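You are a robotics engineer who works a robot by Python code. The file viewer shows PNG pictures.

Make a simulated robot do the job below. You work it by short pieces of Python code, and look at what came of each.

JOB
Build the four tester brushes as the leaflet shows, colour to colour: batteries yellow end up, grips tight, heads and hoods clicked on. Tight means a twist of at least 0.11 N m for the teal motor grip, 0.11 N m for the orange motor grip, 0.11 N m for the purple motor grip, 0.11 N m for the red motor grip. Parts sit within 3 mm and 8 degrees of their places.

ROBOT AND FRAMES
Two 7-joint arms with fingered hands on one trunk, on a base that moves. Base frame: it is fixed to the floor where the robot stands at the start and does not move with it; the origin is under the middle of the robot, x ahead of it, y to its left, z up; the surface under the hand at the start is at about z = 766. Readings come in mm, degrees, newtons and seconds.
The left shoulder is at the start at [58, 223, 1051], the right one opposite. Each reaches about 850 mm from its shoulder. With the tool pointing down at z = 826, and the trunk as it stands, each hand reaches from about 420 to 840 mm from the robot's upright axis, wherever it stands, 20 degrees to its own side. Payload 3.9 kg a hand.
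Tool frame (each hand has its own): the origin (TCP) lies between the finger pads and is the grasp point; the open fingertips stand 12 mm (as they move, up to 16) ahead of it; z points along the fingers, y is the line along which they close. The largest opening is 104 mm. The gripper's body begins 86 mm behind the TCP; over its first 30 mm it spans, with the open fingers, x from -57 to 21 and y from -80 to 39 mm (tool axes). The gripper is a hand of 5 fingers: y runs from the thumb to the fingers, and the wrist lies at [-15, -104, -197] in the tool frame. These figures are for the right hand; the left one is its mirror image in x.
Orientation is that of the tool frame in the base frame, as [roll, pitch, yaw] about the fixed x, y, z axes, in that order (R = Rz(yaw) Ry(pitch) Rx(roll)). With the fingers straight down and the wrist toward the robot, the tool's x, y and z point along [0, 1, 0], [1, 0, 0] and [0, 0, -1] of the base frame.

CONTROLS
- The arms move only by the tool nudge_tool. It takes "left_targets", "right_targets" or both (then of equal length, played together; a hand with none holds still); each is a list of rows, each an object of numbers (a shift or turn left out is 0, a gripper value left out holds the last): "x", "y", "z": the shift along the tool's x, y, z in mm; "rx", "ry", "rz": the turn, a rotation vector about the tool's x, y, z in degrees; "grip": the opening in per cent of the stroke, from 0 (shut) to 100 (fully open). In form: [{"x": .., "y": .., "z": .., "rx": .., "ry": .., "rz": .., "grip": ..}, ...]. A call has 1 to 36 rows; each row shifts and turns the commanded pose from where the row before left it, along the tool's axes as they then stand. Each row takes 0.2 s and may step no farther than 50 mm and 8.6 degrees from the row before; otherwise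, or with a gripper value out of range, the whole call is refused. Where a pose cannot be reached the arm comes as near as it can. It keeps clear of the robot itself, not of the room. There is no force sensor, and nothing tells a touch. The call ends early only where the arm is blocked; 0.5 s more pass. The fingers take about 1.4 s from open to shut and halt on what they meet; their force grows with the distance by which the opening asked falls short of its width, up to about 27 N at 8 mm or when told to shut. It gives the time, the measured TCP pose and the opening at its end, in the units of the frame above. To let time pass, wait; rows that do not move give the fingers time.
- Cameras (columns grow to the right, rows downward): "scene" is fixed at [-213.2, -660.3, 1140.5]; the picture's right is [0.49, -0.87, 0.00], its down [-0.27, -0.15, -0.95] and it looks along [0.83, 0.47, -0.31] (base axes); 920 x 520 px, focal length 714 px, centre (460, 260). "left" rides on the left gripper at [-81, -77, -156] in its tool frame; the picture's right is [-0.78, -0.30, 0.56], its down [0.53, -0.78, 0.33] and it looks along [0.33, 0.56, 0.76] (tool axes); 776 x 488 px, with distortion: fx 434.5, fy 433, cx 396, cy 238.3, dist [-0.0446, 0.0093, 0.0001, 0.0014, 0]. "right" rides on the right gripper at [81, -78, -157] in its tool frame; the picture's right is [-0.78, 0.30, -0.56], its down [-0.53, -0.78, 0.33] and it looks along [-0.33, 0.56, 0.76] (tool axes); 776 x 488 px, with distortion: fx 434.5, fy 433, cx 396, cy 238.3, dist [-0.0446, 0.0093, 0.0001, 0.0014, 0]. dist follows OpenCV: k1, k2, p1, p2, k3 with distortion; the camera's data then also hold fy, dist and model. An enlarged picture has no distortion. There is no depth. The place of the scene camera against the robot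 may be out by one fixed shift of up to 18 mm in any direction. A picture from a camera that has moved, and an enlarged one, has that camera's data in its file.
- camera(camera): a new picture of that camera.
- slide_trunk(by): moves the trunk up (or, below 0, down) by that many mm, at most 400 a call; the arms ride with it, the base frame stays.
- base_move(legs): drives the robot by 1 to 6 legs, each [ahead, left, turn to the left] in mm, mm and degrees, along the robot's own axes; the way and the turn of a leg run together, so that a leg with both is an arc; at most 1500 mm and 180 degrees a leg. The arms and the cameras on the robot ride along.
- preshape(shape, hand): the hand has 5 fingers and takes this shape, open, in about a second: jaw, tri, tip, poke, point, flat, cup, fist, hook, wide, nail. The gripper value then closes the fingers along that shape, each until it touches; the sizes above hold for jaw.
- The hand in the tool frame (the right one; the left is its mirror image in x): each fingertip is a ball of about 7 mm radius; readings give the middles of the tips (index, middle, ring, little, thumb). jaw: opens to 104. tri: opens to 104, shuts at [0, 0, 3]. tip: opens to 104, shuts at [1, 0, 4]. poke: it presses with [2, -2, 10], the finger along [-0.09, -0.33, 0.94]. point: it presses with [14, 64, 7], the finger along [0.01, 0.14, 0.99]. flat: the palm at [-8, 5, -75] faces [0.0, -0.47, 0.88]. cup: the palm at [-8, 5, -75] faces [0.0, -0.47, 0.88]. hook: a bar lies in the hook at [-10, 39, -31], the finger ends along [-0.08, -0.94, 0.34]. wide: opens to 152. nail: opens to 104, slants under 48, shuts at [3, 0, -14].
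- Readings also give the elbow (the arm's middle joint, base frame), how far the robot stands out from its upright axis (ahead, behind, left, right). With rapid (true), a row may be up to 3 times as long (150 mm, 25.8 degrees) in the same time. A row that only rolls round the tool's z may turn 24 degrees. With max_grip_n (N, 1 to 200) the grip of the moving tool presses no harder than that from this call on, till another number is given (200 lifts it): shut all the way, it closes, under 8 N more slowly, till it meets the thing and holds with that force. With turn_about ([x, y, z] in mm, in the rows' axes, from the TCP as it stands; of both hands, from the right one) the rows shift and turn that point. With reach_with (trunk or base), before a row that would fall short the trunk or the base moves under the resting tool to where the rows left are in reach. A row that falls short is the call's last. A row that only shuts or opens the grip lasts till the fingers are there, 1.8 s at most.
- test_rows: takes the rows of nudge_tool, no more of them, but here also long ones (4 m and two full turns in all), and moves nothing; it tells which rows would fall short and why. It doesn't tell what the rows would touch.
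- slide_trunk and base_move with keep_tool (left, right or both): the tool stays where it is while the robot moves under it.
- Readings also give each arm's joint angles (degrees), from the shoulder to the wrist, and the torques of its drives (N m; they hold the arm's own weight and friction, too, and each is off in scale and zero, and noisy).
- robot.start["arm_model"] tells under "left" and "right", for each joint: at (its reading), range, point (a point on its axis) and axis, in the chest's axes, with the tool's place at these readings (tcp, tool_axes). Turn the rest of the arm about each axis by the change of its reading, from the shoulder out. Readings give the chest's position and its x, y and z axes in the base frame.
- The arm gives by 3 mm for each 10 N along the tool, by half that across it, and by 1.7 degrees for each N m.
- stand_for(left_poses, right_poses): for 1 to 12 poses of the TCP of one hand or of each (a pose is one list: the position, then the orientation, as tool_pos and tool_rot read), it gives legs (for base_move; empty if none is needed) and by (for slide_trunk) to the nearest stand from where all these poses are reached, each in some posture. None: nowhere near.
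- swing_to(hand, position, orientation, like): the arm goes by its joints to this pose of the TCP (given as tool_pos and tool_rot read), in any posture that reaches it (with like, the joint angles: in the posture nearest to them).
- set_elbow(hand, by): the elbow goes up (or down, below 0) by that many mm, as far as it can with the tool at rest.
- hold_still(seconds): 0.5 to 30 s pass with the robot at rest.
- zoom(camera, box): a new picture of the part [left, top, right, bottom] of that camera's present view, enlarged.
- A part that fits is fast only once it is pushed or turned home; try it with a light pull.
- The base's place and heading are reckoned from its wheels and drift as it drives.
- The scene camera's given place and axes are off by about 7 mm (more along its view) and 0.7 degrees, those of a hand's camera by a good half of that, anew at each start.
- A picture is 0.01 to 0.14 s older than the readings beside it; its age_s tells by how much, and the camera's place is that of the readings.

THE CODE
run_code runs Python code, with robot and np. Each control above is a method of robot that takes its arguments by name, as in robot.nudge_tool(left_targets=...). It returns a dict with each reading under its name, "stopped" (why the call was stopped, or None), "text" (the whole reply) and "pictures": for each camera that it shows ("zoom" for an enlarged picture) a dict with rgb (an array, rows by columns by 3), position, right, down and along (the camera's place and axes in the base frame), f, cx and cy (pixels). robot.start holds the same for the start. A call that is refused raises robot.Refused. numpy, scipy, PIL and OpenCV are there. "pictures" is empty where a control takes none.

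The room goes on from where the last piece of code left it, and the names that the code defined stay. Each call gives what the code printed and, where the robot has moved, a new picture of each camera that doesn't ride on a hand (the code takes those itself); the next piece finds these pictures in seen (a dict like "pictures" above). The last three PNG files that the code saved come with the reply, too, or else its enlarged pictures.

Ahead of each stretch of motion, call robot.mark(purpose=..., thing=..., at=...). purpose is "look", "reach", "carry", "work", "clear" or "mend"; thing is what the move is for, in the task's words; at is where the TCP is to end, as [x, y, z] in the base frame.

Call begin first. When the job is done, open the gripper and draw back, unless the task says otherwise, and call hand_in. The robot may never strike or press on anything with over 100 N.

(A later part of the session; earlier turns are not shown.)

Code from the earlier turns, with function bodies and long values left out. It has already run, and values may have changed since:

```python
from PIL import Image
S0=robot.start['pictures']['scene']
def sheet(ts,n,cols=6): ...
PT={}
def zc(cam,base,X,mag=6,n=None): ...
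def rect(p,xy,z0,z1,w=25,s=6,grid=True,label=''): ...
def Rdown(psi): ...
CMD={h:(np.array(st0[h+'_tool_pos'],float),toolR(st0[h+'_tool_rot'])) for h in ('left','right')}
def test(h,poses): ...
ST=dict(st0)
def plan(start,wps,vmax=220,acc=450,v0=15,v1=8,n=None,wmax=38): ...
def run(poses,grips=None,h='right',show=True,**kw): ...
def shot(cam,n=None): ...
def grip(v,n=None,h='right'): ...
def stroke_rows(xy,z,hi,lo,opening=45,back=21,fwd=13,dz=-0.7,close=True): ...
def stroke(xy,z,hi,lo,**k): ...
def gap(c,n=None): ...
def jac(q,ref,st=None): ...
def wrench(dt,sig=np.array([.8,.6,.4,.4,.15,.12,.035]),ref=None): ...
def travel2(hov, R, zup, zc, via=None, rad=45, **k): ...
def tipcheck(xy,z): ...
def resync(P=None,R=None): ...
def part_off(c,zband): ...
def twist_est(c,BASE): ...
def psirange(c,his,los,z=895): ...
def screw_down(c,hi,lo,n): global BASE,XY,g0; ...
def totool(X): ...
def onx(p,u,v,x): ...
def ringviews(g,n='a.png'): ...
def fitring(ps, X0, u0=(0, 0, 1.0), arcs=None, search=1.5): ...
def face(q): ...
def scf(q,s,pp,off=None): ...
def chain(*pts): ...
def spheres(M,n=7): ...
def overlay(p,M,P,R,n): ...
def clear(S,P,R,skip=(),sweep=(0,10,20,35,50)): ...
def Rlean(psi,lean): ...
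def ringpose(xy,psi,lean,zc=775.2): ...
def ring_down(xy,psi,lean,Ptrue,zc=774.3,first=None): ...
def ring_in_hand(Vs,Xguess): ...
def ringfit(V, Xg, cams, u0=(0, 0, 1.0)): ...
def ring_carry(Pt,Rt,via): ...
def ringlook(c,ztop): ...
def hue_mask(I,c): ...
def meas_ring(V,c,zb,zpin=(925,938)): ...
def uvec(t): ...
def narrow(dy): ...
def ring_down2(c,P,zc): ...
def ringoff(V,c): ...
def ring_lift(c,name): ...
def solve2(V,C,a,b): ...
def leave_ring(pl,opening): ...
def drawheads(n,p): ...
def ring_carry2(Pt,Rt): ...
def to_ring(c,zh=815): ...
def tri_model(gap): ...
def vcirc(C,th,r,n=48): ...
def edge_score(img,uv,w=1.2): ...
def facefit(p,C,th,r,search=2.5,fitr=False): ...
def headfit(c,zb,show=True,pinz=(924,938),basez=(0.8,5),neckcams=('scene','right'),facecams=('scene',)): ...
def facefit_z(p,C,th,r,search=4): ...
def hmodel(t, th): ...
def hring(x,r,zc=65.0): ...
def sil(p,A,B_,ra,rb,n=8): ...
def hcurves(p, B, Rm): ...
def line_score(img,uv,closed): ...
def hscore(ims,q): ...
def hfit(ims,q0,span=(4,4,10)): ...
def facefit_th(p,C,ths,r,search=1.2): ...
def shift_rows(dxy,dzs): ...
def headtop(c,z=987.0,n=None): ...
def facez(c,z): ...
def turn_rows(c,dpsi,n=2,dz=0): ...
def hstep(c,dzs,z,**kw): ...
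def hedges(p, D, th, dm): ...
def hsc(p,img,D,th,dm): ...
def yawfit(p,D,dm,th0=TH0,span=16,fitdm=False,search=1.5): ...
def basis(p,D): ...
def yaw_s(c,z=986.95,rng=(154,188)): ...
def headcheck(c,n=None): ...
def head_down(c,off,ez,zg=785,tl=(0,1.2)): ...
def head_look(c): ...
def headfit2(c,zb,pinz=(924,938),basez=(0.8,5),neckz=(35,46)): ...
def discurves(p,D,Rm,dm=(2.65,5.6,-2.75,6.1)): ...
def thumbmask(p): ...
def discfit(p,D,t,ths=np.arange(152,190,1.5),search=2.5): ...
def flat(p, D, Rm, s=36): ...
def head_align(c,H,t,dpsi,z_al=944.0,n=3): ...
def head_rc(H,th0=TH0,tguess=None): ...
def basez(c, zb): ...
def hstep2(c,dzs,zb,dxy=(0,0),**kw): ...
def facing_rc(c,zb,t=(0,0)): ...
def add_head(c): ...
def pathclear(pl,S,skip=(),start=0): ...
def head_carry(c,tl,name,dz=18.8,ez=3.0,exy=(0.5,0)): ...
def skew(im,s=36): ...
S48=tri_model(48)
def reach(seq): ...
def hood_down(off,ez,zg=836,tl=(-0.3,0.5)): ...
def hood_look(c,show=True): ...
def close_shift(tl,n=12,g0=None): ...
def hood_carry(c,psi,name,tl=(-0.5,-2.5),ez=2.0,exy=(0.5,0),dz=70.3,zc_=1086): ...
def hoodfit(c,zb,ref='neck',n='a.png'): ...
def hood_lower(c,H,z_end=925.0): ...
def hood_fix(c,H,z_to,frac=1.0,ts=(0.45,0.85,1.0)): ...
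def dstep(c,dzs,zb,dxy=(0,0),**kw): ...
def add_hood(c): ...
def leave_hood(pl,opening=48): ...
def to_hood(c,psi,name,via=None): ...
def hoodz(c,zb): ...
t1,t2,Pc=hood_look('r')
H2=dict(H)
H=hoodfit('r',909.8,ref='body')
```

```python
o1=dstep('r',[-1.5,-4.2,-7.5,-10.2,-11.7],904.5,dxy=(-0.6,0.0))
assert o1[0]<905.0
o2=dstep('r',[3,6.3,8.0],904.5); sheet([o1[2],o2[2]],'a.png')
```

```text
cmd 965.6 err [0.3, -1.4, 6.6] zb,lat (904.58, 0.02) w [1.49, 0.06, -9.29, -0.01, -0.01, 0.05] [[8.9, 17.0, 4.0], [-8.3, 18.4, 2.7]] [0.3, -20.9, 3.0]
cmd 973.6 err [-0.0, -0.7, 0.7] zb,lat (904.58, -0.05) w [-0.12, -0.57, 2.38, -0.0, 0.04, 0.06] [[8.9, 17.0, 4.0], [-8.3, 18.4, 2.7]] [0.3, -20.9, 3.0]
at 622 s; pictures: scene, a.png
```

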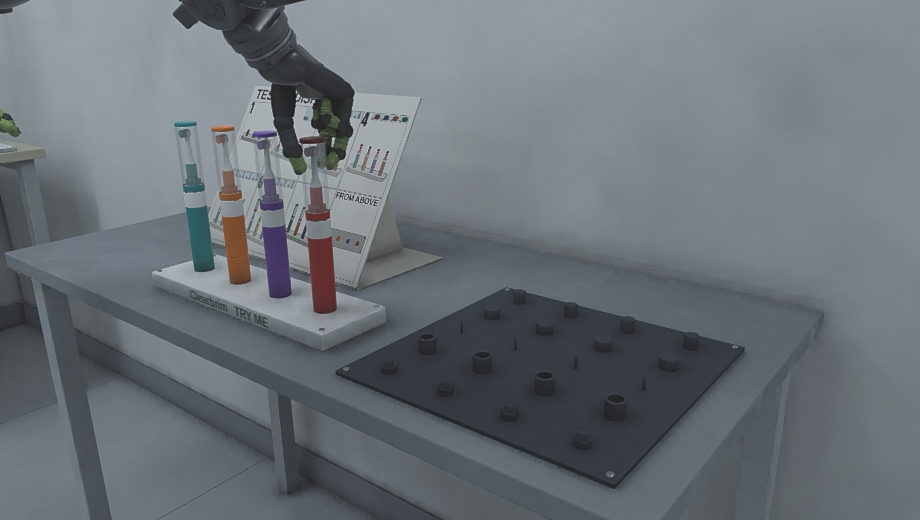

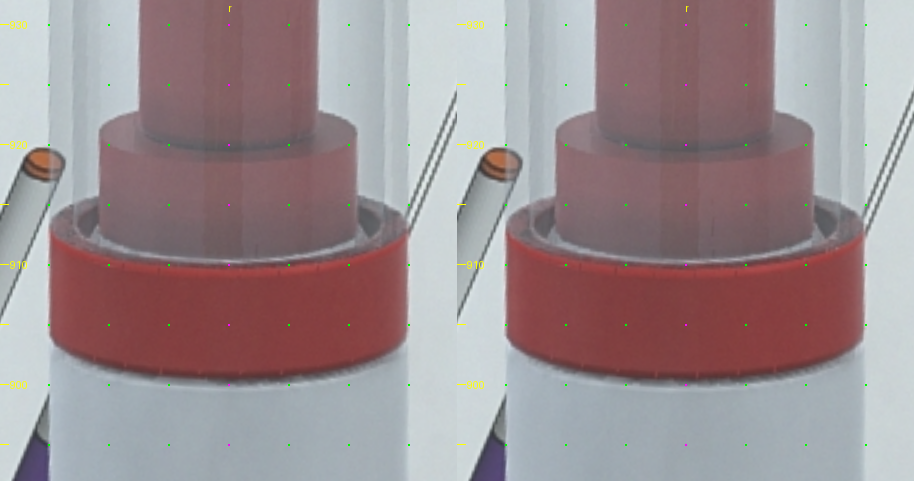

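```python
add_hood('r')
P0,R0c=CMD['right']; end=np.array([400,-230,1055.])
pl=plan(CMD['right'],[(np.r_[P0[:2],1012],R0c,0.01),(np.r_[P0[:2],1048],None,34),(end,Rdown(-10))])
print(len(pl),test('right',pl)['text'][:30],pathclear(pl,S48))
robot.mark(purpose='clear',thing='red hood',at=end.tolist())
pre=[(P0+[0,0,dz],R0c) for dz in (-1.2,-1.5,-1.45,-1.4)]
k=next(i for i,(p_,_) in enumerate(pl) if p_[2]>1030)
r=run(pre+pl,{1:48,4+k:100})
ims=[]
for c in 'topr':
    print(c,'hood',hoodz(c,904.5)[:2]); gap(c)
    p=zc('scene',S0,np.r_[PT['cup_'+c][:2],895],mag=2.4); ims.append(rect(p,PT['cup_'+c],780,1012,w=28,s=4,grid=False)[0])
Image.fromarray(np.clip(np.concatenate(ims,1)*1.5,0,255).astype(np.uint8)).save('a.png')
Lb=shot('left','b.png')
ts=[]
for c in 'topr': ts+=headcheck(c)[:2]
sheet(ts,'c.png',cols=4)
```

```text
8 every row is in reach
right fi (7.9, 'brush_r', [459.0, -85.0, 976.0])
t 626.0 right [ 399.  -230.7 1058.4] [179.7, 0.1, 80.1] err [-1.  -0.7  3.4] [-0.15, -0.28, 0.1] open 102.0 stop None
t hood (904.58, 0.17)
   {'cupseam': 796.25, 'shoulder': 823.85, 'seam': 848.45, 'band': 882.1, 'gap': 0.55}
o hood (904.52, -0.08)
   {'cupseam': 796.15, 'shoulder': 823.8, 'seam': 848.4, 'band': 882.05, 'gap': 0.6}
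p hood (904.58, -0.05)
   {'cupseam': 796.15, 'shoulder': 823.75, 'seam': 848.35, 'band': 882.0, 'gap': 0.55}
r hood (904.58, -0.02)
   {'cupseam': 796.05, 'shoulder': 823.65, 'seam': 848.3, 'band': 881.95, 'gap': 0.6}
scene ellipse 168.3 lateral 167.9 z 986.61 neck 0.02
left ellipse 167.9 lateral 167.3 z 985.99 neck -1.32
t facing 167.4 len 9.46
scene ellipse 171.3 lateral 170.9 z 986.49 neck -0.03
left ellipse 169.1 lateral 167.5 z 985.81 neck -1.38
o facing 168.7 len 9.27
scene ellipse 169.5 lateral 168.7 z 986.55 neck -0.13
left ellipse 167.3 lateral 167.9 z 985.63 neck -1.55
p facing 168.3 len 9.45
scene ellipse 170.3 lateral 170.3 z 986.49 neck 0.12
left ellipse 166.6 lateral 169.1 z 985.66 neck -1.58
r facing 169.8 len 9.42
at 626 s; pictures: scene, a.png, b.png, c.png
```

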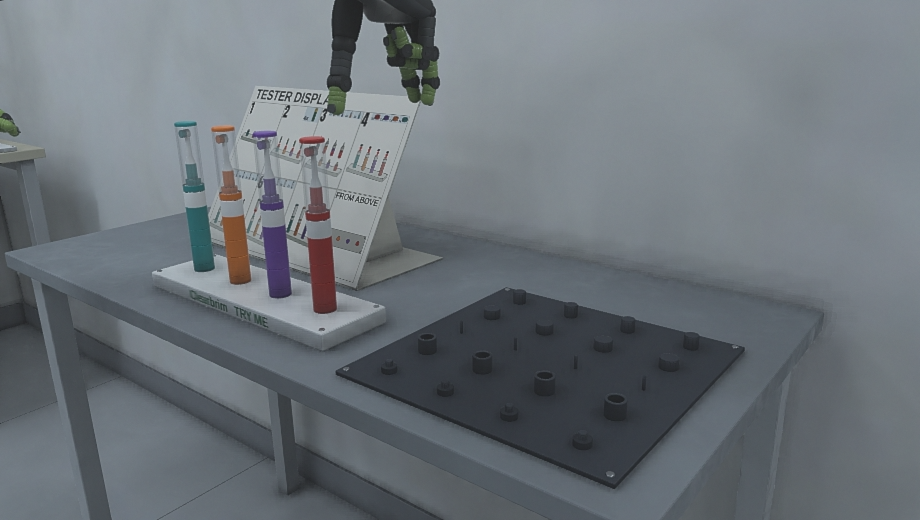

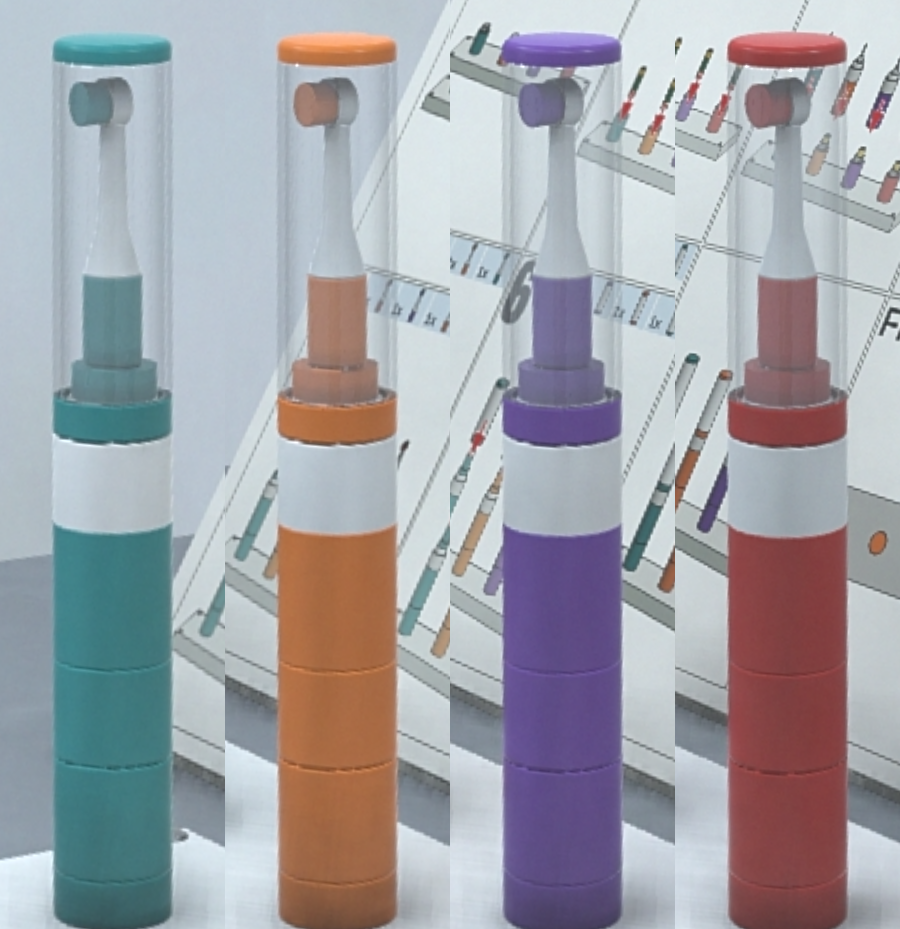

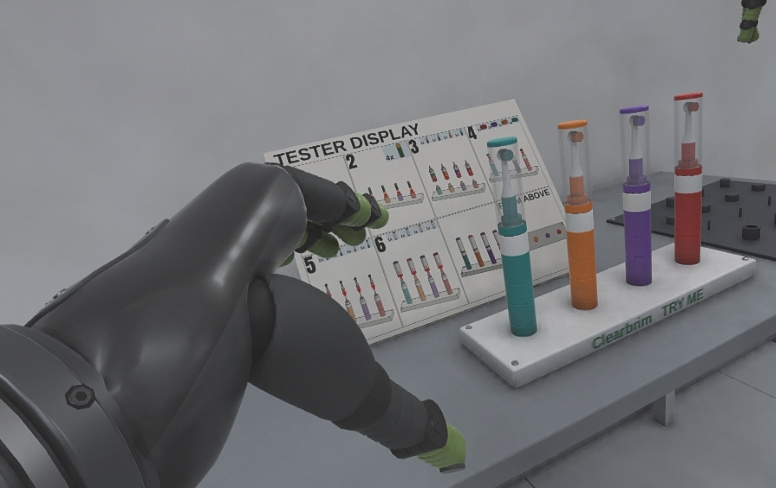

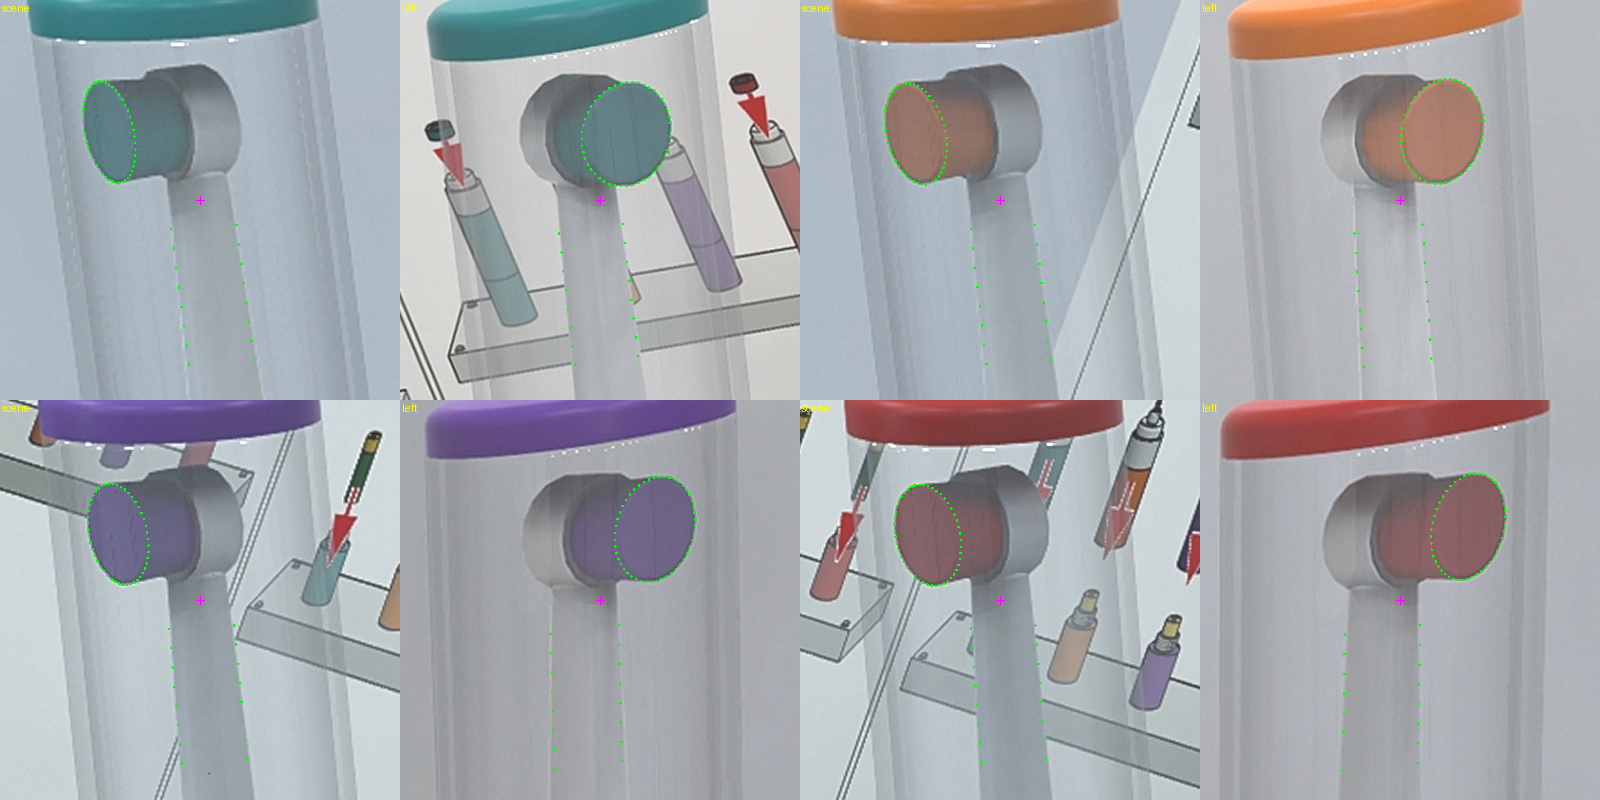

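Request:
hand_in()

```text
Handed in.
```

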